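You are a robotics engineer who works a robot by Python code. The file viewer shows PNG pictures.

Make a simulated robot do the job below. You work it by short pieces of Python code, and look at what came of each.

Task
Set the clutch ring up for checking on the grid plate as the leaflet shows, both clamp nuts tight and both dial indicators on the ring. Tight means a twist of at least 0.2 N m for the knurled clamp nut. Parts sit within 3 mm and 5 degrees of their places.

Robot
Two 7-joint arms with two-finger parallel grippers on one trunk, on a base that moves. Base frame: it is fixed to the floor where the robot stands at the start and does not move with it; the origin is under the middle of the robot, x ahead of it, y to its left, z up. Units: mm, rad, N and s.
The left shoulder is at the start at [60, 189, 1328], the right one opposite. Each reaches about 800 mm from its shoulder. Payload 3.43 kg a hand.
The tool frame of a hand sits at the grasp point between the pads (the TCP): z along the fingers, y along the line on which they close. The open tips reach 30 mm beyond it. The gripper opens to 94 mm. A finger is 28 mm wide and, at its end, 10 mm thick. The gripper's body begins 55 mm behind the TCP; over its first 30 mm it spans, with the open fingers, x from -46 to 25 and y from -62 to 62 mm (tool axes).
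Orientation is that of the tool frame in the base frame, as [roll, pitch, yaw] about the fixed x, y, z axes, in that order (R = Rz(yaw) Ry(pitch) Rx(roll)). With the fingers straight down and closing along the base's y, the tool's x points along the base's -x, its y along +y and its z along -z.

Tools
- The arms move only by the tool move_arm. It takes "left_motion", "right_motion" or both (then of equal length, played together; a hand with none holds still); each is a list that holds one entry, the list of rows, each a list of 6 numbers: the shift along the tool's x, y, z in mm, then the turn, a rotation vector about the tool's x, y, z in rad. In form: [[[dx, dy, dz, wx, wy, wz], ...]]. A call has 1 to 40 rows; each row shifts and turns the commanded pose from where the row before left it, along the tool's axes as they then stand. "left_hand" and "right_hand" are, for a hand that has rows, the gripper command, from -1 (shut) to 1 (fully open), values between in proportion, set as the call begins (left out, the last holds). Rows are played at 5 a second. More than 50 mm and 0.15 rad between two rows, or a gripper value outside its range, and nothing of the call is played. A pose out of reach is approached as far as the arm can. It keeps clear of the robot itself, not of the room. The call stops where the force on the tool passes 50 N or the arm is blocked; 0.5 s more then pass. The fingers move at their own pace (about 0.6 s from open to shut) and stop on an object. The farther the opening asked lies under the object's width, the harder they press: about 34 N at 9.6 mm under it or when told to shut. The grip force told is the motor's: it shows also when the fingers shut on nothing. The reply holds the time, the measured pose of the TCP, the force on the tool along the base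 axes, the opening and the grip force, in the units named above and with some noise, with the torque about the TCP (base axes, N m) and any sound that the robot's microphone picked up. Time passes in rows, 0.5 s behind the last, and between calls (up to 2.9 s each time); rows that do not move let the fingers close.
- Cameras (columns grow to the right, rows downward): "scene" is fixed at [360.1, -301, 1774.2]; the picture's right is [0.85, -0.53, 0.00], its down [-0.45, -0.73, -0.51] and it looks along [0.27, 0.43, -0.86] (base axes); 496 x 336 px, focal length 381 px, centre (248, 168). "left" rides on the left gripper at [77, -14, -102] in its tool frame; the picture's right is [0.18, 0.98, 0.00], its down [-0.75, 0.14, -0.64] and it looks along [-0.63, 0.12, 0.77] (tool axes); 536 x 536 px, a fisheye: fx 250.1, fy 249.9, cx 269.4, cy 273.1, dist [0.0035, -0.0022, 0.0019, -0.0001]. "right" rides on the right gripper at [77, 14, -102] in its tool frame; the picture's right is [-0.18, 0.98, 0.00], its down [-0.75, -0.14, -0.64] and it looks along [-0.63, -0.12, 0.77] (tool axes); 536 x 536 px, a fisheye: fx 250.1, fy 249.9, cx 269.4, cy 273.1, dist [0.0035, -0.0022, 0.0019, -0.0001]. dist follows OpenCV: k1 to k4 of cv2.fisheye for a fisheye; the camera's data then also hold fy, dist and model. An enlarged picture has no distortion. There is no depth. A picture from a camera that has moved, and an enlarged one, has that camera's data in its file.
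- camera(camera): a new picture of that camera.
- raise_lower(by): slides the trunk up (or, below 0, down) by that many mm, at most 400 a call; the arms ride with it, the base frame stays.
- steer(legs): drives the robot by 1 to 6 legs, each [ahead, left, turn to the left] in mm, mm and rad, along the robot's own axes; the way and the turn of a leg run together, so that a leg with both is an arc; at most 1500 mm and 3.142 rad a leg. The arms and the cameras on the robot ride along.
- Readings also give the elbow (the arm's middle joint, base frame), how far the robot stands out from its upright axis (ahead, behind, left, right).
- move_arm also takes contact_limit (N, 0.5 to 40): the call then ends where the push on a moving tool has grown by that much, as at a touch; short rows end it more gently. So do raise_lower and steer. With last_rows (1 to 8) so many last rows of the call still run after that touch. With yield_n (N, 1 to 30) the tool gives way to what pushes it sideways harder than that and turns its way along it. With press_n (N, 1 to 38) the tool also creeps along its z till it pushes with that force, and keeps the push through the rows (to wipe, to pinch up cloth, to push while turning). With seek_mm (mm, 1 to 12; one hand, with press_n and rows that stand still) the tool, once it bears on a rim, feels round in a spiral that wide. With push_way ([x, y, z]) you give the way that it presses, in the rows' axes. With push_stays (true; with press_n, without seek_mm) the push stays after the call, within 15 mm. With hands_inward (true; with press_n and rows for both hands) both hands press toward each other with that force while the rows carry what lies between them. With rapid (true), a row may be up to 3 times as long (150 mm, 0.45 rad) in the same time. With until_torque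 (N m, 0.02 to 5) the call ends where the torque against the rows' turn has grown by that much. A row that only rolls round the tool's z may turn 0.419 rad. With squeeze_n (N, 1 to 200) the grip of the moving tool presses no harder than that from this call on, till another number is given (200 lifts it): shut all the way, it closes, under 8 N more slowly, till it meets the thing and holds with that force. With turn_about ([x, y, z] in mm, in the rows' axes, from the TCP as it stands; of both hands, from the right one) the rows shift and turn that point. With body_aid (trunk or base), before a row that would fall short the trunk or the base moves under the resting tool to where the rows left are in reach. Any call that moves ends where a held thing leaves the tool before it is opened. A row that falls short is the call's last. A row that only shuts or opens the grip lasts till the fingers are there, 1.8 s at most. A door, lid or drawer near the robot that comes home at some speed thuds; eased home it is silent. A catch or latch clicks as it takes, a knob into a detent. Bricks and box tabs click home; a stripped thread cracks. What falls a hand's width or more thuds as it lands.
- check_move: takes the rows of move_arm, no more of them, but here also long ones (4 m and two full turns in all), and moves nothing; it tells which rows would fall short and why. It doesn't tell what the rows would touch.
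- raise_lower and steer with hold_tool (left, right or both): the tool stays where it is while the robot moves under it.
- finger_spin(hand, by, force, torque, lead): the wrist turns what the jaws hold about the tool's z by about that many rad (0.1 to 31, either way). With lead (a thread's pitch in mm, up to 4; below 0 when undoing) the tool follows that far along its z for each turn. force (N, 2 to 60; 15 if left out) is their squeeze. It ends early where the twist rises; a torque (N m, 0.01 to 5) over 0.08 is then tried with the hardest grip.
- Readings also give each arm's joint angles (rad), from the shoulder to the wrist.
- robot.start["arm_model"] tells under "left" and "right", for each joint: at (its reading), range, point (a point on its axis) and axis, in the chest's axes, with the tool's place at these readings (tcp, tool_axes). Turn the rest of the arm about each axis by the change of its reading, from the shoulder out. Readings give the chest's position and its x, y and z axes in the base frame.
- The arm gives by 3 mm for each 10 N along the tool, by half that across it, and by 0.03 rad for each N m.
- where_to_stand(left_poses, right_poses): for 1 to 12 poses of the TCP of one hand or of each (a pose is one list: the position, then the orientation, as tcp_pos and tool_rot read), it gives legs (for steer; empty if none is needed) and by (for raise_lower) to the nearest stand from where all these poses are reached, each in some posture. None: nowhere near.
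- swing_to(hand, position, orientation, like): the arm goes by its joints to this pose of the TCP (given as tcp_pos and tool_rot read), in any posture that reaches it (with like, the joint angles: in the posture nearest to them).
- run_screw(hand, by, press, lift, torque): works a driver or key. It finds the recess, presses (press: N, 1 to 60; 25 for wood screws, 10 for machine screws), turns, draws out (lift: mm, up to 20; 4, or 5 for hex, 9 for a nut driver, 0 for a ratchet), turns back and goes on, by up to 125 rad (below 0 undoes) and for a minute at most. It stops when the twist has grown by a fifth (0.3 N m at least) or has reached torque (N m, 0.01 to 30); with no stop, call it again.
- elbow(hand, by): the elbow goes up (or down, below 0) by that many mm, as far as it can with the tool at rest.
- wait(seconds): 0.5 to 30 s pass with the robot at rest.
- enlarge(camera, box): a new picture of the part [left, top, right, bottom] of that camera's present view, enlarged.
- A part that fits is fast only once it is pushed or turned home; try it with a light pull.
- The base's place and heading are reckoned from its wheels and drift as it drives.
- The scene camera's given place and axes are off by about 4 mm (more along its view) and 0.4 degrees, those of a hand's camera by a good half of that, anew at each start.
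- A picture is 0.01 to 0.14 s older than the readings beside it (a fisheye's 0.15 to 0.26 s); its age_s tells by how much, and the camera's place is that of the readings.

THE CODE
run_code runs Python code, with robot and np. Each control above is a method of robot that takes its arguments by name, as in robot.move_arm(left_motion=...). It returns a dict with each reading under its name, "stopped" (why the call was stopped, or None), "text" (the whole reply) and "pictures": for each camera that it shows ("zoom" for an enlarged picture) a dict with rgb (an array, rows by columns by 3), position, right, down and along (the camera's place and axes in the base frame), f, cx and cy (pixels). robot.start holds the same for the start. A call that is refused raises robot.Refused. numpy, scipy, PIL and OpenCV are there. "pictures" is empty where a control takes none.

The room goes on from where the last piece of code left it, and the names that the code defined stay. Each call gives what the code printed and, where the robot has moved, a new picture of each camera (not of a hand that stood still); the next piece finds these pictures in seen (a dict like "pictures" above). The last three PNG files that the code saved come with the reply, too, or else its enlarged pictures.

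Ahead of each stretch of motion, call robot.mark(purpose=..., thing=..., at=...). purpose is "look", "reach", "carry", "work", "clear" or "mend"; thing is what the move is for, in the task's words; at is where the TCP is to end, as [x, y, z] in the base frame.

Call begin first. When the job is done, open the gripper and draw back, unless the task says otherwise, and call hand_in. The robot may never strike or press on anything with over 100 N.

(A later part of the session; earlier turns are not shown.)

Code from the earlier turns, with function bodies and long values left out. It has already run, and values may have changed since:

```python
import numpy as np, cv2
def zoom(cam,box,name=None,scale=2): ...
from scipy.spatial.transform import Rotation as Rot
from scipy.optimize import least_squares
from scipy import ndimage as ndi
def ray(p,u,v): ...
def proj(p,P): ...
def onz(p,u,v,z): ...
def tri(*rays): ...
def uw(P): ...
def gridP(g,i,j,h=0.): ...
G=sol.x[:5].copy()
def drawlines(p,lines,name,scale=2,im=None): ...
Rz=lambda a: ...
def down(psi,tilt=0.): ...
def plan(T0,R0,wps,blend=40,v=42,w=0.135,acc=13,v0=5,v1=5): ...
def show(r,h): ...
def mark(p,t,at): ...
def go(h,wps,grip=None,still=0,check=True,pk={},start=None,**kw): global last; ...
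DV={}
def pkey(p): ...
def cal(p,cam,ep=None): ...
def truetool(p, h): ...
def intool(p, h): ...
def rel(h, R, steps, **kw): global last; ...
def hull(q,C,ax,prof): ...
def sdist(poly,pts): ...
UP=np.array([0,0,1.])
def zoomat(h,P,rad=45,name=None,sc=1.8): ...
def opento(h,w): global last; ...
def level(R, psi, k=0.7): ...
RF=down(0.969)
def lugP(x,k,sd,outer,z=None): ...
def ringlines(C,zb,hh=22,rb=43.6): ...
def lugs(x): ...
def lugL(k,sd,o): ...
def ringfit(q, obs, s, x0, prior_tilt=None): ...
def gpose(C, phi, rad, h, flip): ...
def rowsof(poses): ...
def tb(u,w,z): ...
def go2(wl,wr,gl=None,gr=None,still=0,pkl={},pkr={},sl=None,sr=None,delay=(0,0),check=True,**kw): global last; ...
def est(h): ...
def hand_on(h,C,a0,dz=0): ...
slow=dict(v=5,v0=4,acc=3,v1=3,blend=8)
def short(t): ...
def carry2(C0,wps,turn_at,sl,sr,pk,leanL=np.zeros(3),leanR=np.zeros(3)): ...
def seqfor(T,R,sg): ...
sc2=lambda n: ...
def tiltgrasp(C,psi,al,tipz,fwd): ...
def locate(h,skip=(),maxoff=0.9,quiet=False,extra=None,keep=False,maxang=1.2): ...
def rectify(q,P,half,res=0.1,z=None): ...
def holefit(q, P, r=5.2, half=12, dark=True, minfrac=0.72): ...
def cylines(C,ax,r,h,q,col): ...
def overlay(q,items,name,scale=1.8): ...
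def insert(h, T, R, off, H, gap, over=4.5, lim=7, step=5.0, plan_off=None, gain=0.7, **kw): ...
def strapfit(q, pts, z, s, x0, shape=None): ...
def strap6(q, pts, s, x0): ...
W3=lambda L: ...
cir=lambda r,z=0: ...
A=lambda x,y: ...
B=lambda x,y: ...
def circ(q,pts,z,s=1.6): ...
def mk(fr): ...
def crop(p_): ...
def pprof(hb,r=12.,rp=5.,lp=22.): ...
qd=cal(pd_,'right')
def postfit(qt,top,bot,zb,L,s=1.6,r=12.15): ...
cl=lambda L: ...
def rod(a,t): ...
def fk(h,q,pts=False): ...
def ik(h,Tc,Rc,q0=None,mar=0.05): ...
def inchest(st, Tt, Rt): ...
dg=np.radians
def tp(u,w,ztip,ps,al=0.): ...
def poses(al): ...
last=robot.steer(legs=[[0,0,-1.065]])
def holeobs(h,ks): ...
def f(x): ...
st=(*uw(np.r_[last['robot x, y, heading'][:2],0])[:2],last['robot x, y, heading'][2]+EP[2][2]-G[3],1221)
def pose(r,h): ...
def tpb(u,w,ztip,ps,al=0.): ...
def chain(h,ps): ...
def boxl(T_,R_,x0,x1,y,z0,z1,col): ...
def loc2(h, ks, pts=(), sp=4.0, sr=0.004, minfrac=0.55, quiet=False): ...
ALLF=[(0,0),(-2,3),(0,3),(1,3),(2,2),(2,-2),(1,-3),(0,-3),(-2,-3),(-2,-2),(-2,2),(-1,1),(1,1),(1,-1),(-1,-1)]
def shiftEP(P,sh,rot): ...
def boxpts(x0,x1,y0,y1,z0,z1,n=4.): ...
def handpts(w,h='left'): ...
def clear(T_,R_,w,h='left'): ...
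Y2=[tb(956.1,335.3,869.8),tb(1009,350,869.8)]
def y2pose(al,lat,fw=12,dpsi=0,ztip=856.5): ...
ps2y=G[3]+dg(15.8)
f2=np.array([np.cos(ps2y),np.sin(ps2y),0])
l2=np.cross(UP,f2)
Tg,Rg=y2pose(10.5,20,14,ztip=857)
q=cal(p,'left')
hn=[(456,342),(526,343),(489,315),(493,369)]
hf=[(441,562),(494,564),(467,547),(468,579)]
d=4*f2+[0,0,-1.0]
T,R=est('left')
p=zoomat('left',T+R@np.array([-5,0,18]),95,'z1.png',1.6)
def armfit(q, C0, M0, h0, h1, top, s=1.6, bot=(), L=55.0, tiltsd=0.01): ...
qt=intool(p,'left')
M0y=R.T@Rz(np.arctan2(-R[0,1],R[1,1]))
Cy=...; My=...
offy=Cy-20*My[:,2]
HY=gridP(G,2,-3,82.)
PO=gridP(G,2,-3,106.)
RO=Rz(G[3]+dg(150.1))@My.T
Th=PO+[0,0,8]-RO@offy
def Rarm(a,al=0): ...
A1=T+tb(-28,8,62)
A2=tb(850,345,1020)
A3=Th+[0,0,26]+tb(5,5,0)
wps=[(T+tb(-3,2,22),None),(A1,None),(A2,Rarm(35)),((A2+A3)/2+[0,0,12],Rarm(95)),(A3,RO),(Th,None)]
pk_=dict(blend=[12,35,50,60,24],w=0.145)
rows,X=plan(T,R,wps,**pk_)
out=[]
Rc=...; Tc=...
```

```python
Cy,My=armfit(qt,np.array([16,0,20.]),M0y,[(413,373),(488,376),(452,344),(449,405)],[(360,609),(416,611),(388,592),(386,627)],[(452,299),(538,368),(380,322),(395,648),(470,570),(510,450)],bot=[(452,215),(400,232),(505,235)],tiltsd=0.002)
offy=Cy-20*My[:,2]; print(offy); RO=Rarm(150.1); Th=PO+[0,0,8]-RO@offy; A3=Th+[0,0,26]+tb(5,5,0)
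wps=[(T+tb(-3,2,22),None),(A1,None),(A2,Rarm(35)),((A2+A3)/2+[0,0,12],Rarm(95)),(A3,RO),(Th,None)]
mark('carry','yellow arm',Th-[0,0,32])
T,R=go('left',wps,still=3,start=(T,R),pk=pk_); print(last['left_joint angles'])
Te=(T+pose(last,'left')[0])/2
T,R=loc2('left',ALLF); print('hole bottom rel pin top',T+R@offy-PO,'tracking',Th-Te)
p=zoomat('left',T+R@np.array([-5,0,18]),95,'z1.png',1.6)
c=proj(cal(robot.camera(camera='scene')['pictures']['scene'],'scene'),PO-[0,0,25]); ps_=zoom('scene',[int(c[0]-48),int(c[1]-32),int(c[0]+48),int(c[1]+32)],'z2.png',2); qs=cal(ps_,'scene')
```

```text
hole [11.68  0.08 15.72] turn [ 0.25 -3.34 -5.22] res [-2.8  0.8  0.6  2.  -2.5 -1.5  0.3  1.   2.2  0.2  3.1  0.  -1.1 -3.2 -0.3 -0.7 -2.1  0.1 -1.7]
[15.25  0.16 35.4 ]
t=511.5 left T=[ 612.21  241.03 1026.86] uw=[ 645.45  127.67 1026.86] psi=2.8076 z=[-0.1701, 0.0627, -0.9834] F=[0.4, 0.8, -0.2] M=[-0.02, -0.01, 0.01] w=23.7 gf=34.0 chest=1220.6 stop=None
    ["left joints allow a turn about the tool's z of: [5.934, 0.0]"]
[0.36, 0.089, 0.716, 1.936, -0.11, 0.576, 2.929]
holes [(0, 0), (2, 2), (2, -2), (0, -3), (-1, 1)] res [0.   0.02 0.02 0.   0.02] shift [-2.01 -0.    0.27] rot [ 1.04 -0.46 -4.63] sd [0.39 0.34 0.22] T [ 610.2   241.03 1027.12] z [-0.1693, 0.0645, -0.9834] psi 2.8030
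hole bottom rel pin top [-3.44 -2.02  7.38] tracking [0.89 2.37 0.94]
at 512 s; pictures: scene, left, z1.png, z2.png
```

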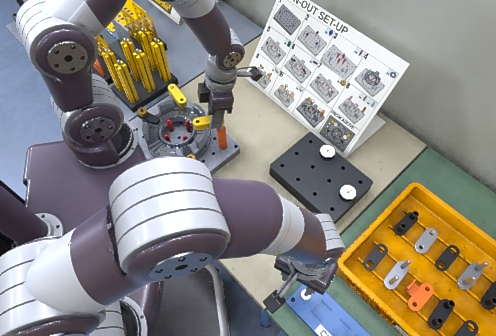

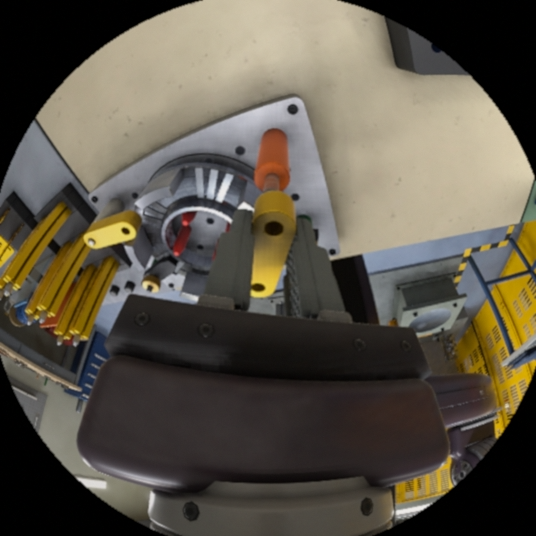

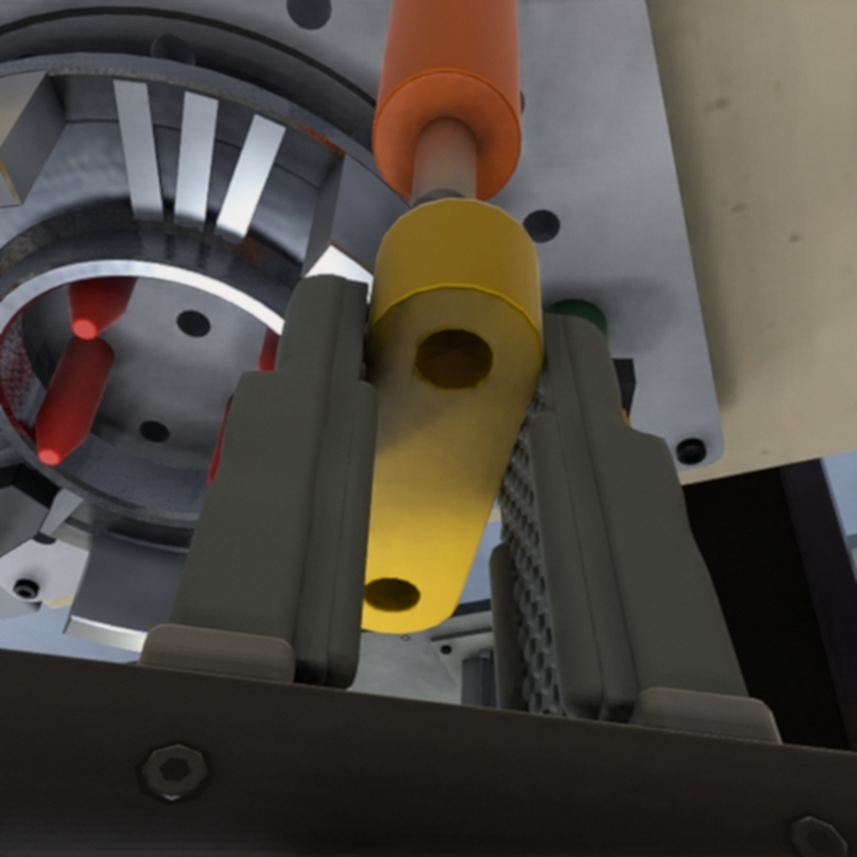

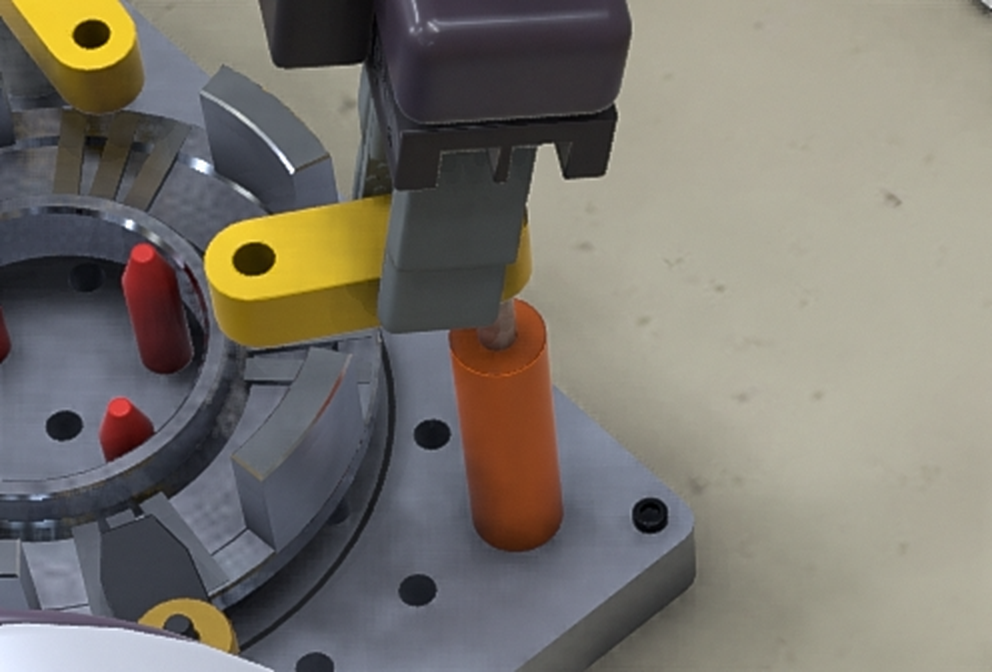

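```python
qr=cal(p,'left'); qt=intool(p,'left')
sL=(np.array([(372,140),(522,133),(447,68),(395,89),(500,88),(398,195),(495,193)],float)+.5)/1.6
sS=(np.array([(450,338),(547,335),(500,376),(463,364),(535,362),(530,307)],float)+.5)/2
cp=[(12.1,0),(12.1,0.01)]
s=least_squares(lambda x:np.r_[sdist(hull(qr,x,UP,cp),sL),sdist(hull(qs,x,UP,cp),sS)*0.7],HY); print('shoulder',s.x-gridP(G,2,-3),np.round(s.fun,1)); SHO=s.x.copy()
X,e=tri(ray(qr,392.5/1.6,594.5/1.6),ray(qs,254.5/2,259.5/2)); print('far hole',R.T@(X-T),e,'model',Cy+55*My[:,0])
Cy2,My2=armfit(qt,Cy,My,[(415,358),(494,360),(456,329),(453,389)],[(364,594),(420,595),(392,577),(391,611)],[(456,284),(543,355),(385,307),(395,633),(474,555),(514,440)],bot=[(456,198),(404,215),(509,219)],tiltsd=0.006)
print(Cy2-20*My2[:,2], Cy2+55*My2[:,0], 'axis',(R@My2)[:,2], 'dir',np.degrees(np.arctan2((R@My2)[1,0],(R@My2)[0,0])-G[3]))
def armlines(T_,R_,C,M,col=(0,255,255)):
    t_=np.linspace(-np.pi/2,np.pi/2,20); o=np.r_[np.c_[55+12*np.cos(t_),12*np.sin(t_)],np.c_[-12*np.cos(t_),-12*np.sin(t_)],[[55,-12]]]; Wd=lambda L:T_+(C+L@M.T)@R_.T
    return [(Wd(np.c_[o,0*o[:,0]+z]),col) for z in (0,-20)]+[(Wd(cir(5.2)+[x,0,0]),col) for x in (0,55)]
L=armlines(T,R,Cy2,My2)+[(SHO+cir(12.1),(255,255,255)),(gridP(G,2,-3)+cir(12.1),(255,255,255)),(SHO+cir(5,22),(255,0,255))]
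drawlines(qr,L,'z1.png',1.6); drawlines(qs,L,'z2.png',2.2)
```

```text
shoulder [ 0.07 -0.14 81.88] [ 1.6  1.3  1.   0.5  1.5  2.9  0.9  0.3  0.3  0.9  0.6  0.9 -0.6]
far hole [-41.68  -0.48  25.02] [np.float64(0.1401360584806886), np.float64(0.14013605848085767)] model [-42.43  -0.2   25.55]
hole [11.46  0.07 16.24] turn [-0.81  0.3  -1.39] res [ 0.4  2.9 -0.5  1.4 -2.4 -1.7 -1.  -1.3  1.5  0.6  2.3  0.7 -1.1 -1.7  0.7  0.2 -2.1 -0.1  0.1]
[15.04  0.13 35.91] [-42.65  -0.29  26.08] axis [ 0. -0.  1.] dir 149.9195264409263
at 512 s; pictures: z1.png, z2.png
```

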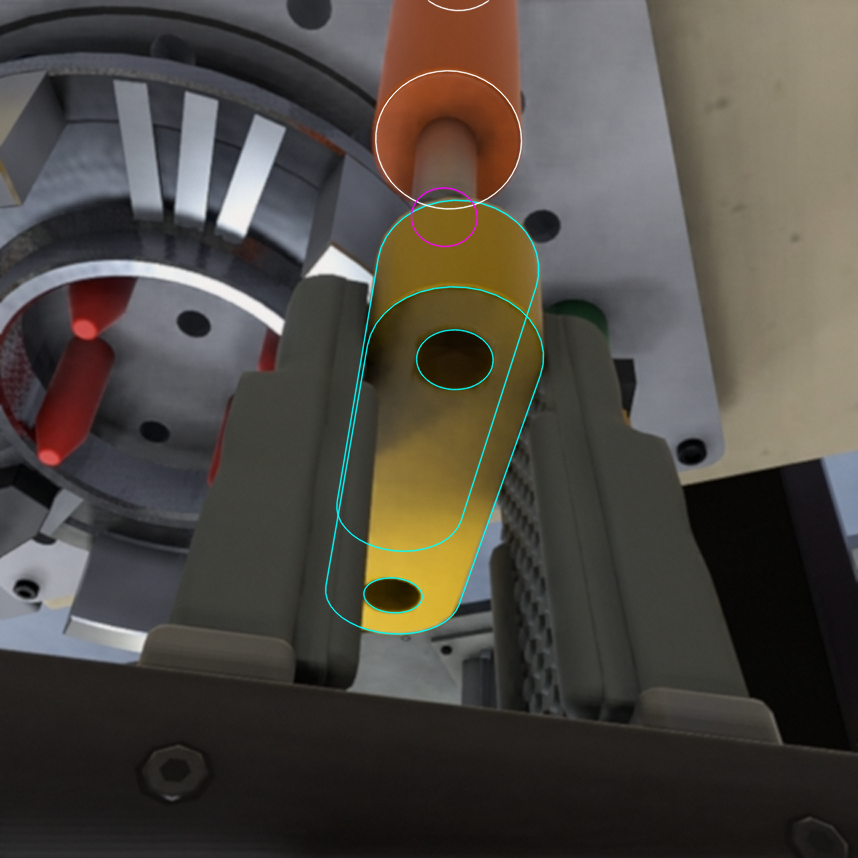

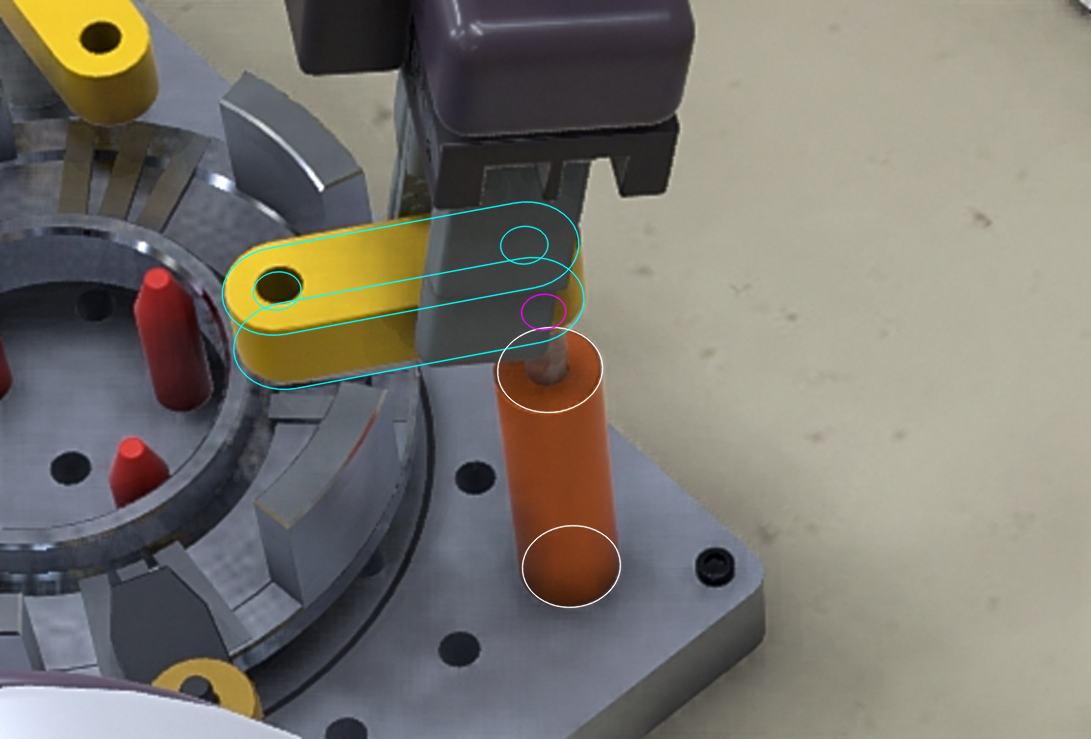

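```python
offy=np.array([15.5,0.05,35.3]); HY=SHO.copy()
d=HY+[0,0,24]-(T+R@offy); print(d); lat=d[:2]-0.35*(Th-Te)[:2]; dz=d[2]+2.8
rel('left',R,[[lat[0]*.5,lat[1]*.5,dz*.4],[lat[0]*.5,lat[1]*.5,dz*.4],[0,0,dz*.2],[0,0,0],[0,0,0]],contact_limit=4)
T,R=loc2('left',ALLF); e=T+R@offy-HY; print('seat error',e)
```

```text
[ 3.23  1.86 -7.56]
t=512.7 left T=[ 615.1   242.74 1022.8 ] uw=[ 648.59  128.83 1022.8 ] psi=2.8065 z=[-0.1684, 0.0623, -0.9837] F=[0.8, 0.5, -1.0] M=[-0.03, 0.0, 0.01] w=23.7 gf=34.3 chest=1220.6 stop=None
    ["left joints allow a turn about the tool's z of: [5.934, 0.0]"]
holes [(0, 0), (2, 2), (2, -2), (0, -3), (-1, 1)] res [0.02 0.03 0.03 0.02 0.01] shift [-2.26 -0.12 -0.07] rot [ 1.43  0.36 -5.01] sd [0.38 0.33 0.22] T [ 612.84  242.62 1022.73] z [-0.1685, 0.0645, -0.9836] psi 2.8015
seat error [-0.57 -0.29 27.17]
at 513 s; pictures: scene, left, 1684_zoom.png, 1685_zoom.png, 1686_zoom.png
```

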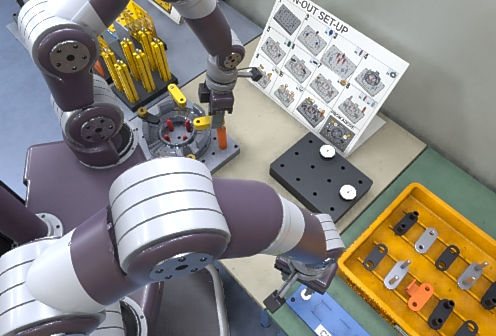

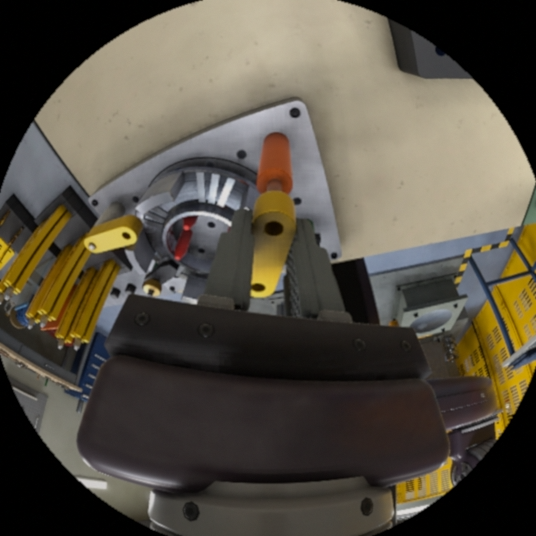

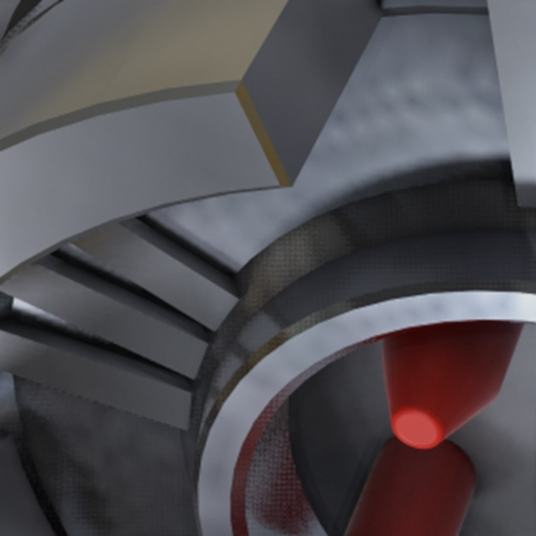

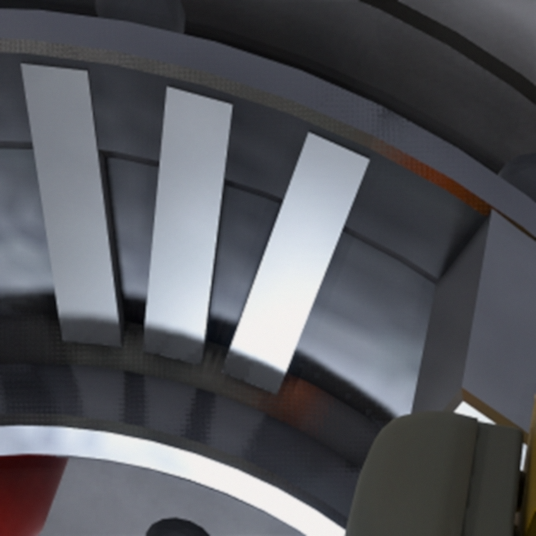

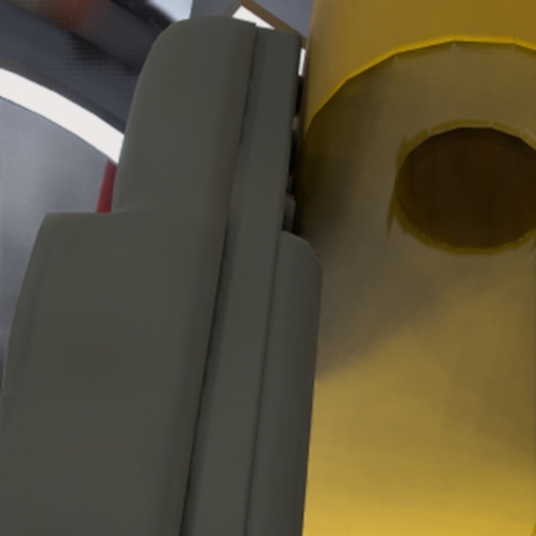

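```python
rel('left',R,[[0.3,0.1,-1.5],[0,0,-2],[0,0,-2.5],[0,0,-3.5],[0,0,-5],[0,0,-5],[0,0,-4.5],[0,0,-3.5],[0,0,-2],[0,0,-1.5]],contact_limit=6)
T,R=loc2('left',ALLF); e=T+R@offy-HY; print('seat error',e)
p=zoomat('left',T+R@np.array([-5,0,18]),95,'z1.png',1.6)
ps_=zoom('scene',[int(c[0]-48),int(c[1]-32),int(c[0]+48),int(c[1]+32)],'z2.png',2); qs=cal(ps_,'scene')
```

```text
t=515.3 left T=[614.22 242.81 994.59] uw=[647.74 129.06 994.59] psi=2.8066 z=[-0.1682, 0.063, -0.9837] F=[-1.0, 0.4, 0.5] M=[0.0, -0.07, -0.03] w=23.7 gf=34.2 chest=1220.6 stop=stopped in row 10 (left hand): the force on the tool changed by as much as was asked; the commanded pose now lies on the row's line, as far along as the tool got
    ["left joints allow a turn about the tool's z of: [5.934, 0.0]", "stopped in row 10 (left hand): the force on the tool changed by as much as was asked; the commanded pose now lies on the row's line, as far along as the tool got"]
holes [(0, 0), (2, 2), (2, -2), (-1, 1)] res [0.01 0.01 0.02 0.01] shift [-1.09  0.43  0.55] rot [ 0.42  1.19 -4.84] sd [0.38 0.44 0.32] T [613.13 243.25 995.13] z [-0.169, 0.0643, -0.9835] psi 2.8017
seat error [-0.3   0.33 -0.43]
at 515 s; pictures: scene, left, z1.png, z2.png
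```

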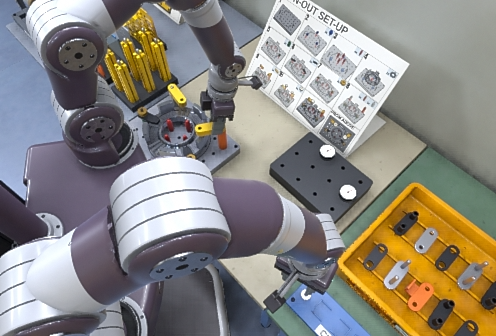

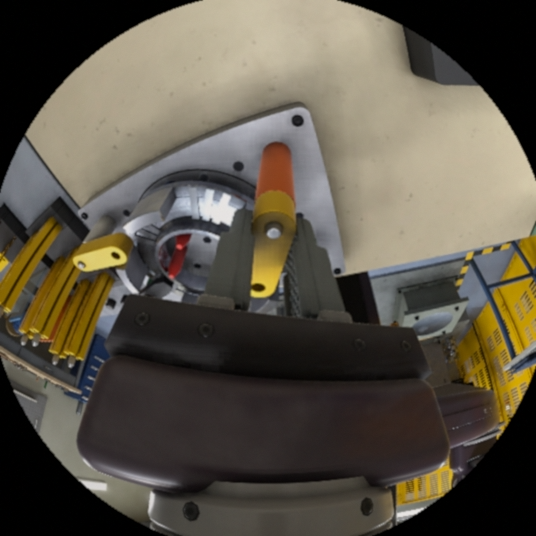

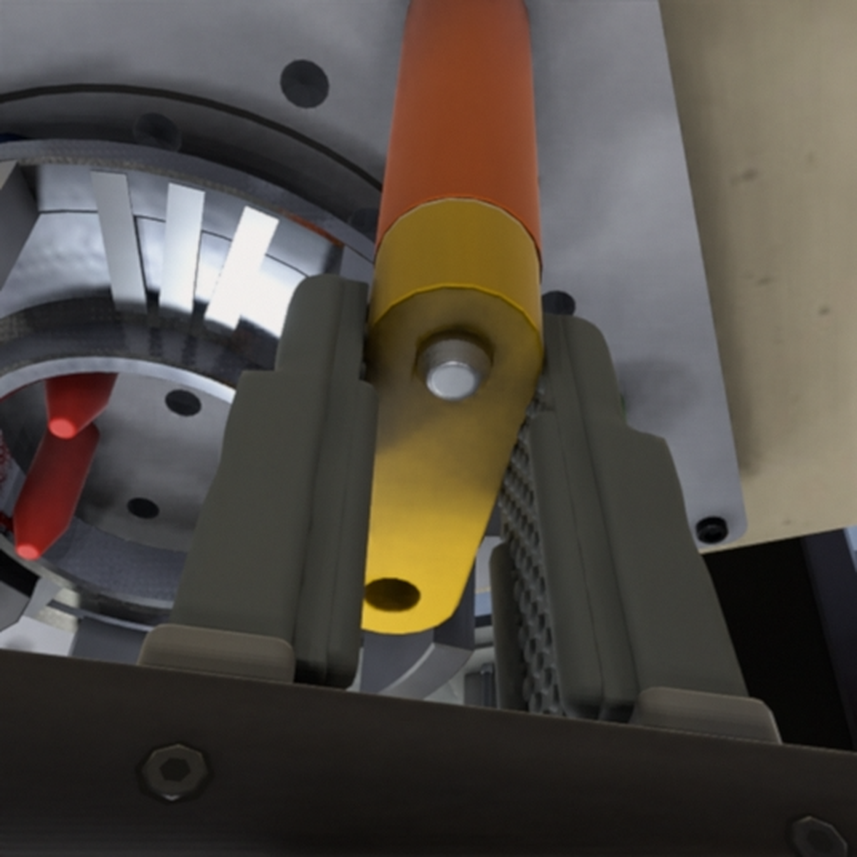

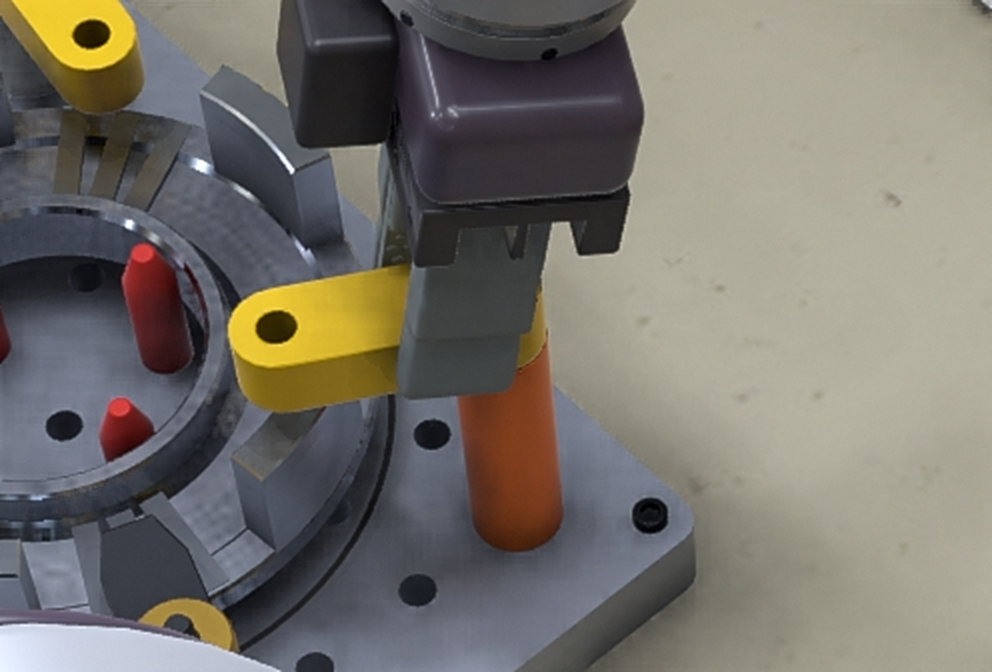

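```python
def tq(u,w,z,ps,al): return np.array([u,w,z]),down(dg(ps),dg(al))
for ps,al in ((100,-6),(100,-8),(90,-6),(60,0),(-45,6)):
    print(ps,al)
    for nm,P in (('DB',tq(778,-213,928,ps,al)),('DBup',tq(778,-213,982,ps,al)),('dR',tq(607,152,1012,ps,al)),('dRup',tq(610,148,1075,ps,al)),('DA',tq(833,-97,928,ps,al)),('DAup',tq(833,-97,990,ps,al)),('dL',tq(647,286,978,ps,al)),('dLup',tq(647,286,1045,ps,al))):
        q0=None
        q_,e_=ik('left',*inchest((st[0]+2,st[1]-3,st[2],st[3]),*P),mar=0.03)
        if e_>0.3: q_,e_=ik('left',*inchest((st[0]+2,st[1]-3,st[2],st[3]),*P),q0=q_,mar=0.03)
        print('  ',nm,q_,round(e_,1))
```

```text
100 -6
   DB [-0.2   1.1   0.25  0.97  0.09  0.73  2.43] 0.0
   DBup [-0.2   1.05  0.08  1.15  0.09  0.78  2.44] 0.0
   dR [0.59 0.27 0.34 2.48 1.26 0.11 0.46] 0.0
   dRup [ 0.57 -0.09  0.47  2.36  0.27  0.4   1.49] 0.0
   DA [0.05 1.07 0.16 1.22 0.14 0.63 2.15] 0.0
   DAup [0.05 0.81 0.42 1.08 0.12 0.77 2.17] 0.0
   dL [1.07 0.33 0.59 2.02 0.4  0.25 0.85] 0.0
   dLup [1.07 0.25 0.35 2.18 0.24 0.42 1.01] 0.0
100 -8
   DB [-0.19  1.    0.49  0.82  0.13  0.73  2.4 ] 0.0
   DBup [-0.19  1.14 -0.14  1.32  0.13  0.71  2.4 ] 0.0
   dR [0.62 0.03 0.69 2.27 0.8  0.19 0.9 ] 0.0
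   dRup [ 0.6  -0.04  0.39  2.42  0.38  0.38  1.35] 0.0
   DA [0.06 0.87 0.64 0.86 0.17 0.69 2.12] 0.0
   DAup [0.06 0.92 0.15 1.3  0.17 0.69 2.11] 0.0
   dL [1.09 0.45 0.4  2.13 0.56 0.25 0.66] 0.0
   dLup [1.09 0.23 0.39 2.14 0.3  0.45 0.94] 0.0
90 -6
   DB [-0.19  1.1   0.28  0.94  0.11  0.76  2.24] 0.0
   DBup [-0.19  1.    0.22  1.03  0.11  0.82  2.25] 0.0
   dR [0.59 0.04 0.67 2.27 0.57 0.19 0.98] 0.0
   dRup [ 0.57 -0.08  0.46  2.36  0.26  0.42  1.32] 0.0
   DA [0.05 1.06 0.2  1.17 0.15 0.66 1.96] 0.0
   DAup [0.05 0.9  0.24 1.19 0.13 0.76 1.98] 0.0
   dL [1.06 0.28 0.69 1.95 0.31 0.3  0.77] 0.0
   dLup [1.06 0.2  0.43 2.12 0.21 0.46 0.88] 0.0
60 0
   DB [-0.22  1.15  0.3   0.78  0.    0.91  1.83] 0.0
   DBup [-0.22  1.16 -0.03  1.08  0.    0.93  1.83] 0.0
   dR [0.49 0.07 0.63 2.29 0.   0.15 1.12] 0.1
   dRup [ 0.47 -0.08  0.46  2.35 -0.    0.41  1.14] 0.0
   DA [0.02 1.09 0.2  1.1  0.   0.76 1.59] 0.0
   DAup [0.02 1.02 0.03 1.26 0.   0.83 1.59] 0.0
   dL [ 1.    0.27  0.67  1.99 -0.    0.21  0.61] 0.0
   dLup [ 0.99  0.16  0.46  2.13 -0.    0.39  0.61] 0.3
-45 6
   DB [-0.22  1.29 -0.19  1.28  0.    0.65 -0.01] 0.0
   DBup [-0.22  1.12 -0.08  1.27  0.    0.73 -0.01] 0.0
   dR [ 0.56 -0.08  0.8   2.25  0.63  0.12 -1.41] 0.0
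   dRup [ 0.54  0.03  0.24  2.54  0.28  0.26 -1.03] 0.0
   DA [ 0.03  0.94  0.42  1.07  0.05  0.61 -0.29] 0.0
   DAup [ 0.03  0.79  0.43  1.12  0.04  0.71 -0.28] 0.0
   dL [ 1.07  0.28  0.65  2.04  0.59  0.18 -1.88] 0.0
   dLup [ 1.07  0.23  0.33  2.24  0.32  0.33 -1.59] 0.0
at 515 s; pictures: none, as the robot has not moved
```

```python
mark('clear','yellow arm',T+[0,0,50])
T,R=opento('left',60)
T,R=loc2('left',ALLF); Te,Re=pose(last,'left')
psd=G[3]+dg(100); RD=down(psd); DBp=np.array([803.8,-70.6,912.2]); Tg=np.r_[DBp[:2],928.3]
wps=[(T+[0,0,52],None),(Tg+[0,0,75]+tb(-22,45,0),RD),(Tg+[0,0,28],None)]
pk_=dict(blend=[22,45]); rows,X=plan(T,R,wps,**pk_); print(np.round([uw(x) for x in X])); print(robot.check_move(left_motion=[rows])['text'])
```

```text
t=515.9 left T=[613.83 242.32 994.87] uw=[647.27 128.65 994.87] psi=2.8068 z=[-0.168, 0.0632, -0.9838] F=[0.1, -0.6, 0.1] M=[0.03, -0.02, 0.03] w=60.2 gf=0.1 chest=1220.6 stop=None
    ["left joints allow a turn about the tool's z of: [5.934, 0.0]"]
holes [(2, 2), (2, -2), (0, -3)] res [0.01 0.02 0.02] shift [-1.09  0.59  0.24] rot [ 0.54  0.83 -5.02] sd [0.36 0.68 0.26] T [612.73 242.91 995.11] z [-0.1685, 0.0646, -0.9836] psi 2.8017
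[[ 646.  129.  995.]
 [ 646.  129. 1006.]
 [ 646.  129. 1030.]
 [ 656.  103. 1043.]
 [ 670.   65. 1038.]
 [ 684.   27. 1032.]
 [ 698.  -11. 1026.]
 [ 712.  -49. 1021.]
 [ 726.  -87. 1015.]
 [ 741. -126. 1010.]
 [ 755. -162.  999.]
 [ 767. -190.  980.]
 [ 775. -206.  964.]
 [ 778. -213.  956.]]
every row is in reach
at 516 s; pictures: scene, left, 1725_zoom.png, 1726_zoom.png, 1727_zoom.png
```

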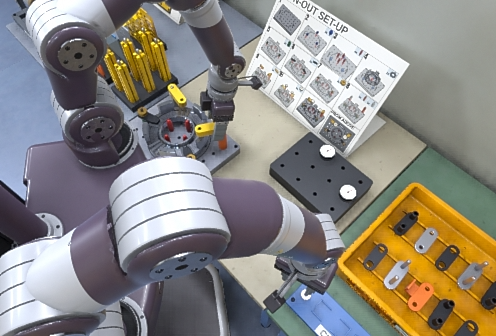

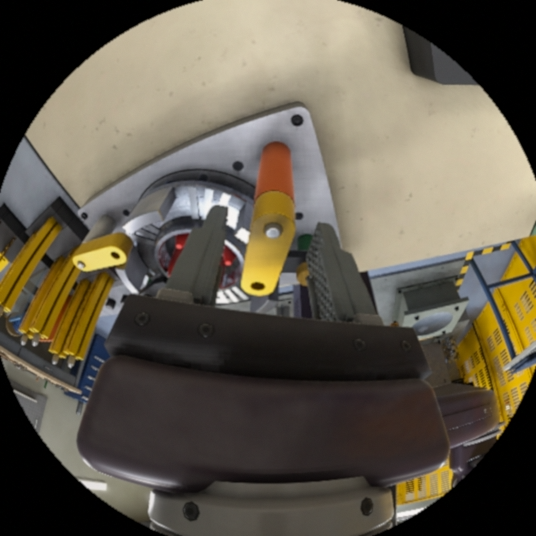

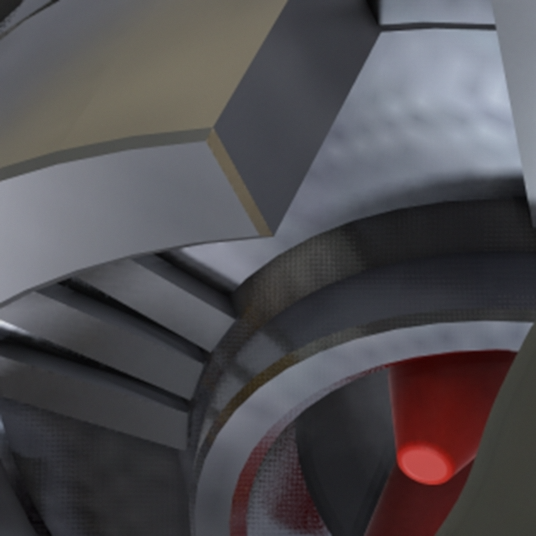

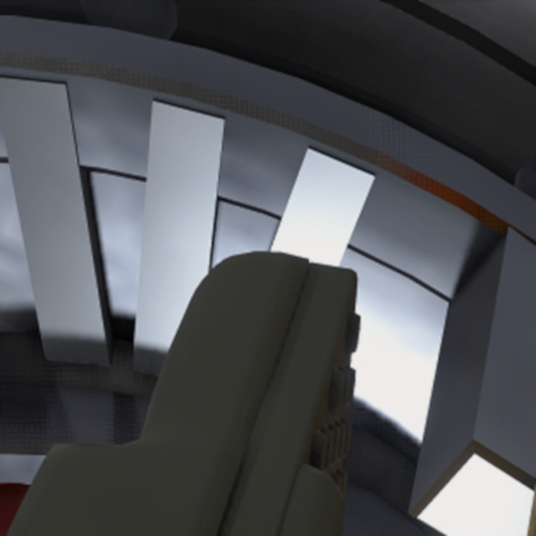

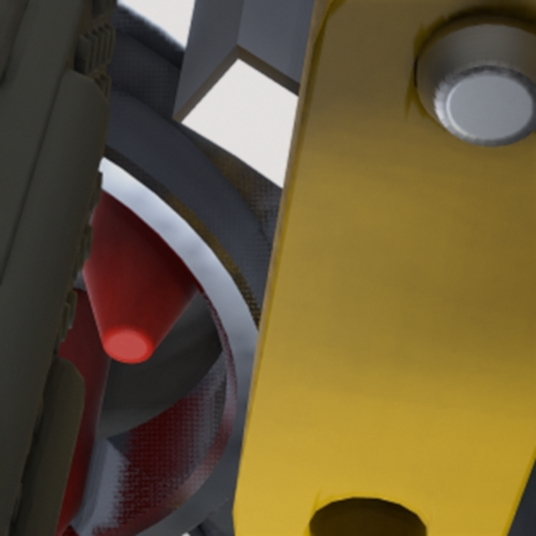

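```python
shiftEP(T,np.array([-1.2,0.3,0]),-0.0035); DV.pop(pkey(robot.camera(camera='left')['pictures']['left']),None)
mark('reach','dial indicator',Tg)
T,R=go('left',wps,still=3,start=(T,R),pk=pk_); print(last['left_joint angles'])
p=zoomat('left',DBp,62,'z1.png',1.6)
ps_=zoom('scene',[120,75,250,175],'z2.png',2.2); qs=cal(ps_,'scene')
```

```text
t=519.8 left T=[808.02 -73.87 955.15] uw=[ 781.78 -217.17  955.15] psi=1.9230 z=[0.0046, -0.001, -1.0] F=[0.5, -1.0, 0.3] M=[-0.01, -0.03, 0.02] w=60.2 gf=0.0 chest=1221.0 stop=None
    ["left joints allow a turn about the tool's z of: [5.411, -0.349]"]
[-0.215, 1.107, 0.267, 0.813, 0.0, 0.949, 2.525]
at 520 s; pictures: scene, left, z1.png, z2.png
```

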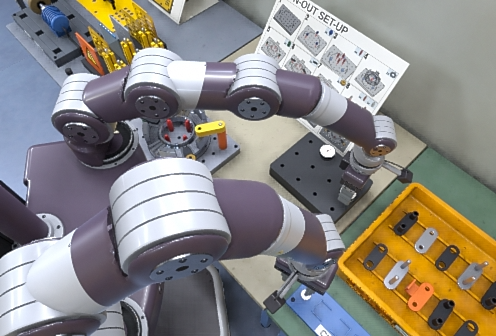

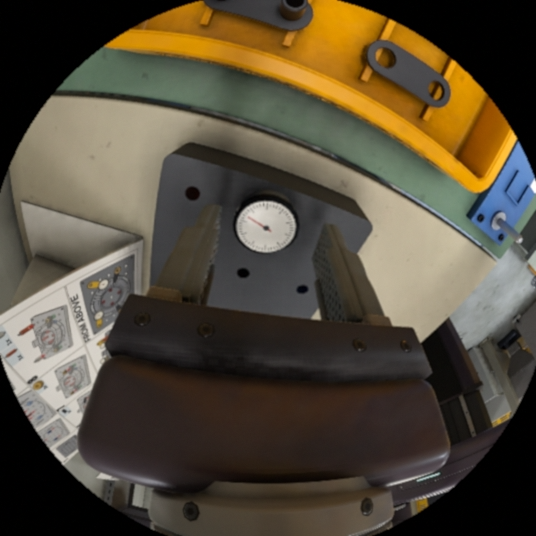

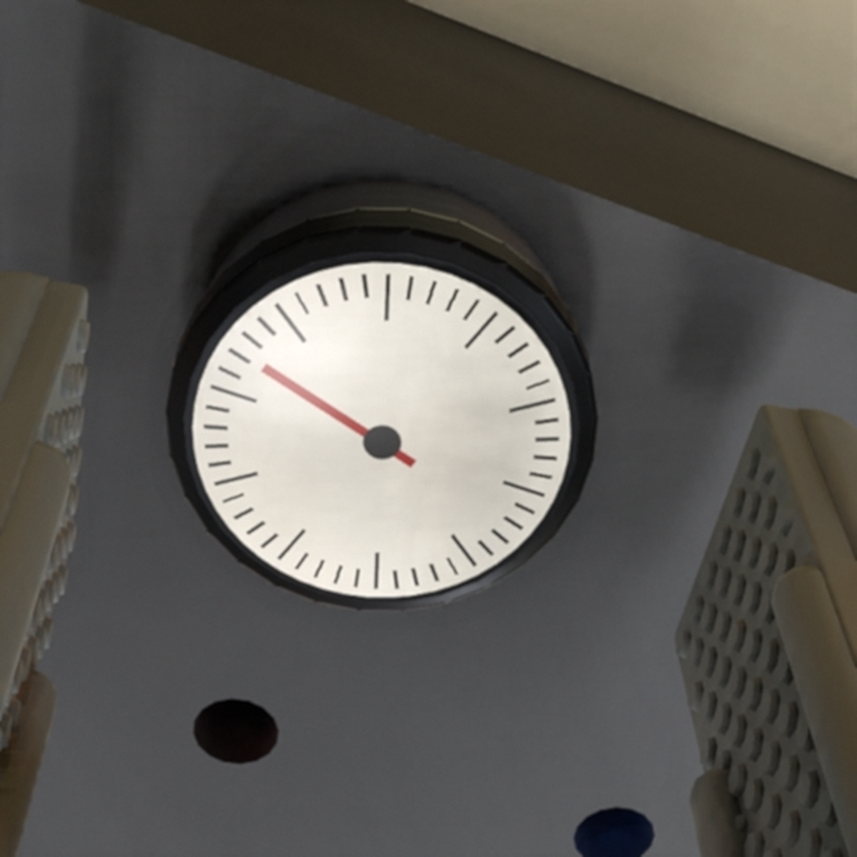

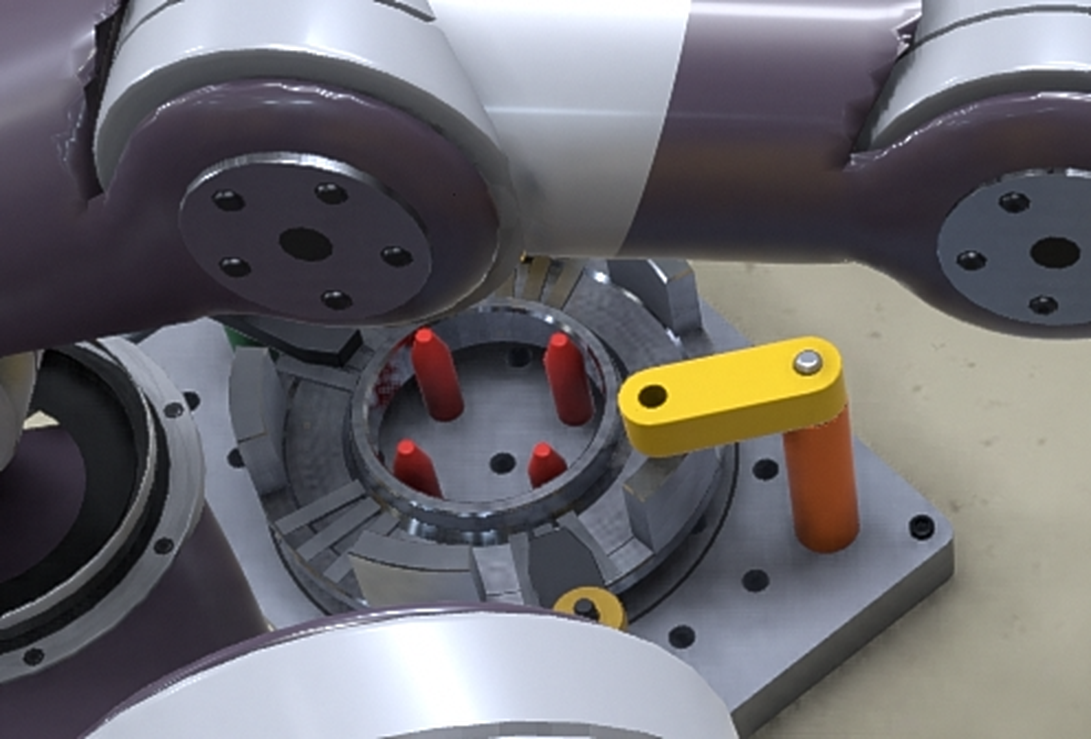

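```python
def facepts(rgb,seed):
    g=cv2.GaussianBlur(rgb.astype(np.float32).mean(2),(0,0),0.8); u,v=int(seed[0]),int(seed[1]); w_=g[max(0,v-40):v+40,max(0,u-40):u+40]
    m=g>0.5*np.percentile(w_,70); lab,n=ndi.label(m); l=np.bincount(lab[max(0,v-40):v+40,max(0,u-40):u+40][m[max(0,v-40):v+40,max(0,u-40):u+40]]).argmax()
    mm=ndi.binary_fill_holes(lab==l); big=cv2.resize(cv2.GaussianBlur(mm.astype(np.float32),(0,0),1.0),None,fx=3,fy=3)>0.5
    cs=max(cv2.findContours(big.astype(np.uint8),cv2.RETR_EXTERNAL,cv2.CHAIN_APPROX_NONE)[0],key=len)[::12,0]; return (cs+0.5)/3
def facefit(q,seed,z,n=UP,C0=None):
    pts=facepts(q['rgb'],seed); P=np.array([onz(q,u,v,z)[:2] for u,v in pts]); x=np.r_[P.mean(0),19.5]
    for fs in (1,0.3,0.1): o=least_squares(lambda x:np.linalg.norm(P-x[:2],axis=1)-x[2],x,loss='cauchy',f_scale=fs); x=o.x
    return x,round(float((np.abs(o.fun)<0.2).mean()),2)
q=cal(p,'left'); T,R=truetool(p,'left')
for z in (910,912,914): print(z,facefit(q,(238,276),z))
print('ref from right cam',facefit(qd,(309,315),912.2))
hs=[onz(q,(u+.5)/1.6,(v+.5)/1.6,894.3) for u,v in ((236,731),(614,836))]; print([uw(h) for h in hs],np.linalg.norm(hs[0]-hs[1]))
c_=onz(q,382.5/1.6,442.5/1.6,912.5); t_=onz(q,263.5/1.6,368.5/1.6,912.5); print('needle',np.degrees(np.arctan2(*(t_-c_)[1::-1])-G[3]))
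ZA=HY[2]+20-0.3
a=onz(qs,652.5/2.2,396.5/2.2,ZA); b=onz(qs,807.5/2.2,359.5/2.2,ZA+4); print('right hole',uw(a),(uw(a)-uw(gridP(G,0,0)))[:2]/G[4],'pin',uw(b),np.linalg.norm((a-b)[:2]),np.degrees(np.arctan2(*(a-b)[1::-1])-G[3]))
```

```text
910 (array([807.92, -68.48,  19.84]), 1.0)
912 (array([808.47, -69.47,  19.57]), 1.0)
914 (array([809.02, -70.46,  19.3 ]), 1.0)
ref from right cam (array([836.56,  53.52,  19.48]), 1.0)
[array([ 783.18, -155.63,  894.3 ]), array([ 727.57, -155.79,  894.3 ])] 55.605053635119084
needle -14.828288202548949
right hole [606.17 152.35 977.74] [ 0.65 -2.24] pin [653.91 125.01 981.74] 55.004578570133965 150.20622205677293
at 520 s; pictures: none, as the robot has not moved
```

```python
DBe=np.array([808.35,-69.2,911.6]); d=np.r_[DBe[:2],928.]-T; d[:2]*=0.8
mark('reach','dial indicator',T+d)
T,R=go('left',[(T+[d[0],d[1],-9],level(R,psd)),(T+d,None)],still=2,start=(T,R),pk=dict(slow,v=7),contact_limit=4)
p=zoomat('left',DBe,75,'z1.png',1.6); qt=intool(p,'left'); sd_=proj(qt,R.T@(DBe-T))
for z in (15,16.5,18): print(z,facefit(qt,sd_,z))
```

```text
t=521.5 left T=[805.71 -66.92 927.14] uw=[ 780.76 -209.92  927.14] psi=1.9259 z=[0.0012, -0.0017, -1.0] F=[0.2, 0.1, -0.1] M=[0.0, 0.05, -0.04] w=60.2 gf=0.0 chest=1221.0 stop=None
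    ["left joints allow a turn about the tool's z of: [5.411, -0.349]"]
15 (array([ 2.39,  1.72, 19.56]), 1.0)
16.5 (array([ 1.43,  1.93, 19.81]), 1.0)
18 (array([ 0.47,  2.14, 20.06]), 1.0)
at 522 s; pictures: scene, left, z1.png
```

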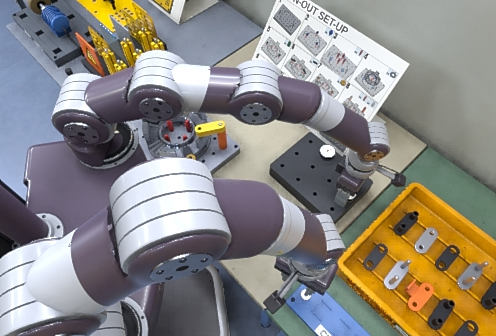

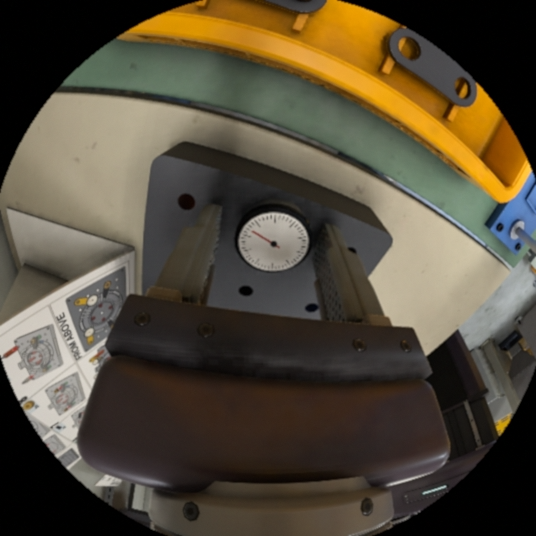

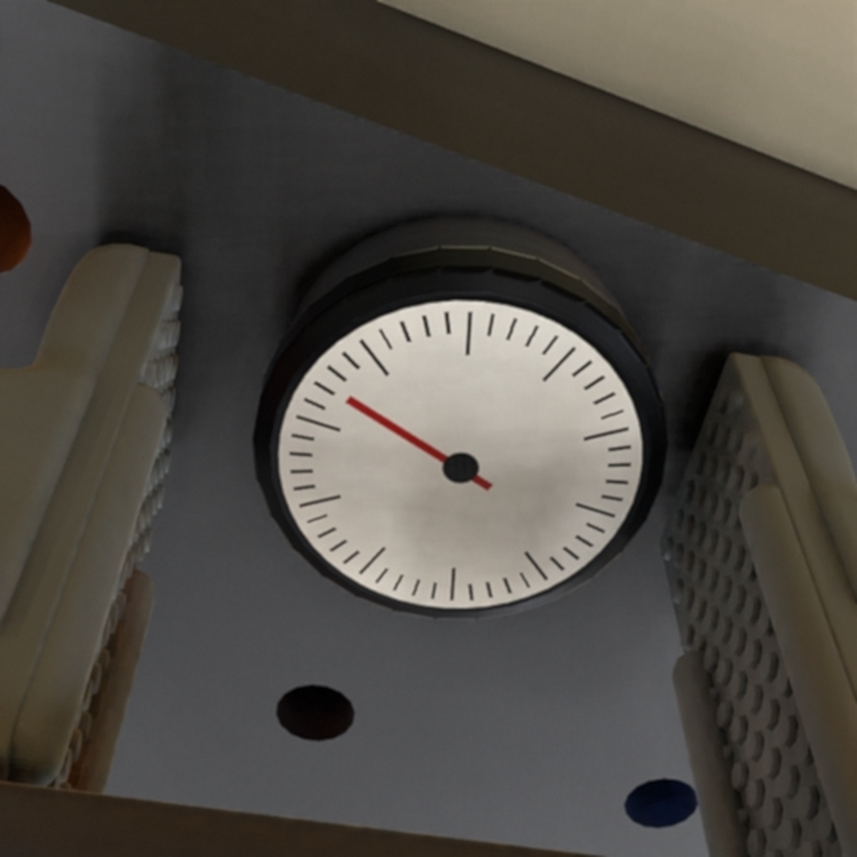

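```python
last=robot.move_arm(left_motion=[[[0.6,1.2,0,0,0,0]]+[[0.]*6]*3],left_hand=-1); T,R=show(last,'left')
def dialinhand(name=None):
    p0=robot.camera(camera='left')['pictures']['left']; c_=proj(intool(p0,'left'),np.array([2,0,16.])); p_=zoom('left',[int(c_[0]-75),int(c_[1]-75),int(c_[0]+75),int(c_[1]+75)],name,1.6); qt=intool(p_,'left')
    sd_=proj(qt,np.array([2,0,15.])); a=facefit(qt,sd_,14)[0]; b=facefit(qt,sd_,18); fr=(RF-a[2])/(b[0][2]-a[2]); x=a+fr*(b[0]-a); o=np.r_[x[:2],14+4*fr]; print('face in tool',o,b[1]); return o,p_
RF=19.6
o,p=dialinhand('z1.png')
HR=a.copy(); offd=o+[0,0,18]; print(offd)
T,R=est('left'); Th=HR+[0,0,42+9]-RD@offd
A0=T+[0,0,62]; A3=Th+[0,0,16]+tb(12,-28,0)
wps=[(A0,None),(A0+(A3-A0)*0.25+[0,0,25],RD),(A3,RD),(Th,None)]
pk_=dict(blend=[14,50,16],v0=3,acc=9); rows,X=plan(T,R,wps,**pk_); print(np.round([uw(x) for x in X])); print(robot.check_move(left_motion=[rows])['text'])
```

```text
t=522.4 left T=[805.4  -67.95 926.89] uw=[ 780.27 -210.87  926.89] psi=1.9254 z=[-0.0, -0.0002, -1.0] F=[0.2, 0.8, 0.3] M=[-0.01, -0.03, -0.01] w=43.1 gf=33.9 chest=1221.0 stop=None
    ["left joints allow a turn about the tool's z of: [5.411, -0.349]"]
face in tool [ 2.93 -0.09 14.87] 0.95
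[ 2.93 -0.09 32.87]
[[ 780. -211.  926.]
 [ 780. -211.  934.]
 [ 780. -211.  949.]
 [ 780. -211.  972.]
 [ 773. -197.  997.]
 [ 758. -165. 1014.]
 [ 742. -132. 1030.]
 [ 725.  -97. 1040.]
 [ 708.  -62. 1047.]
 [ 691.  -26. 1052.]
 [ 674.   10. 1058.]
 [ 657.   46. 1064.]
 [ 640.   81. 1070.]
 [ 625.  111. 1075.]
 [ 615.  134. 1073.]
 [ 609.  148. 1066.]
 [ 606.  155. 1062.]]
every row is in reach
at 522 s; pictures: scene, left, z1.png
```

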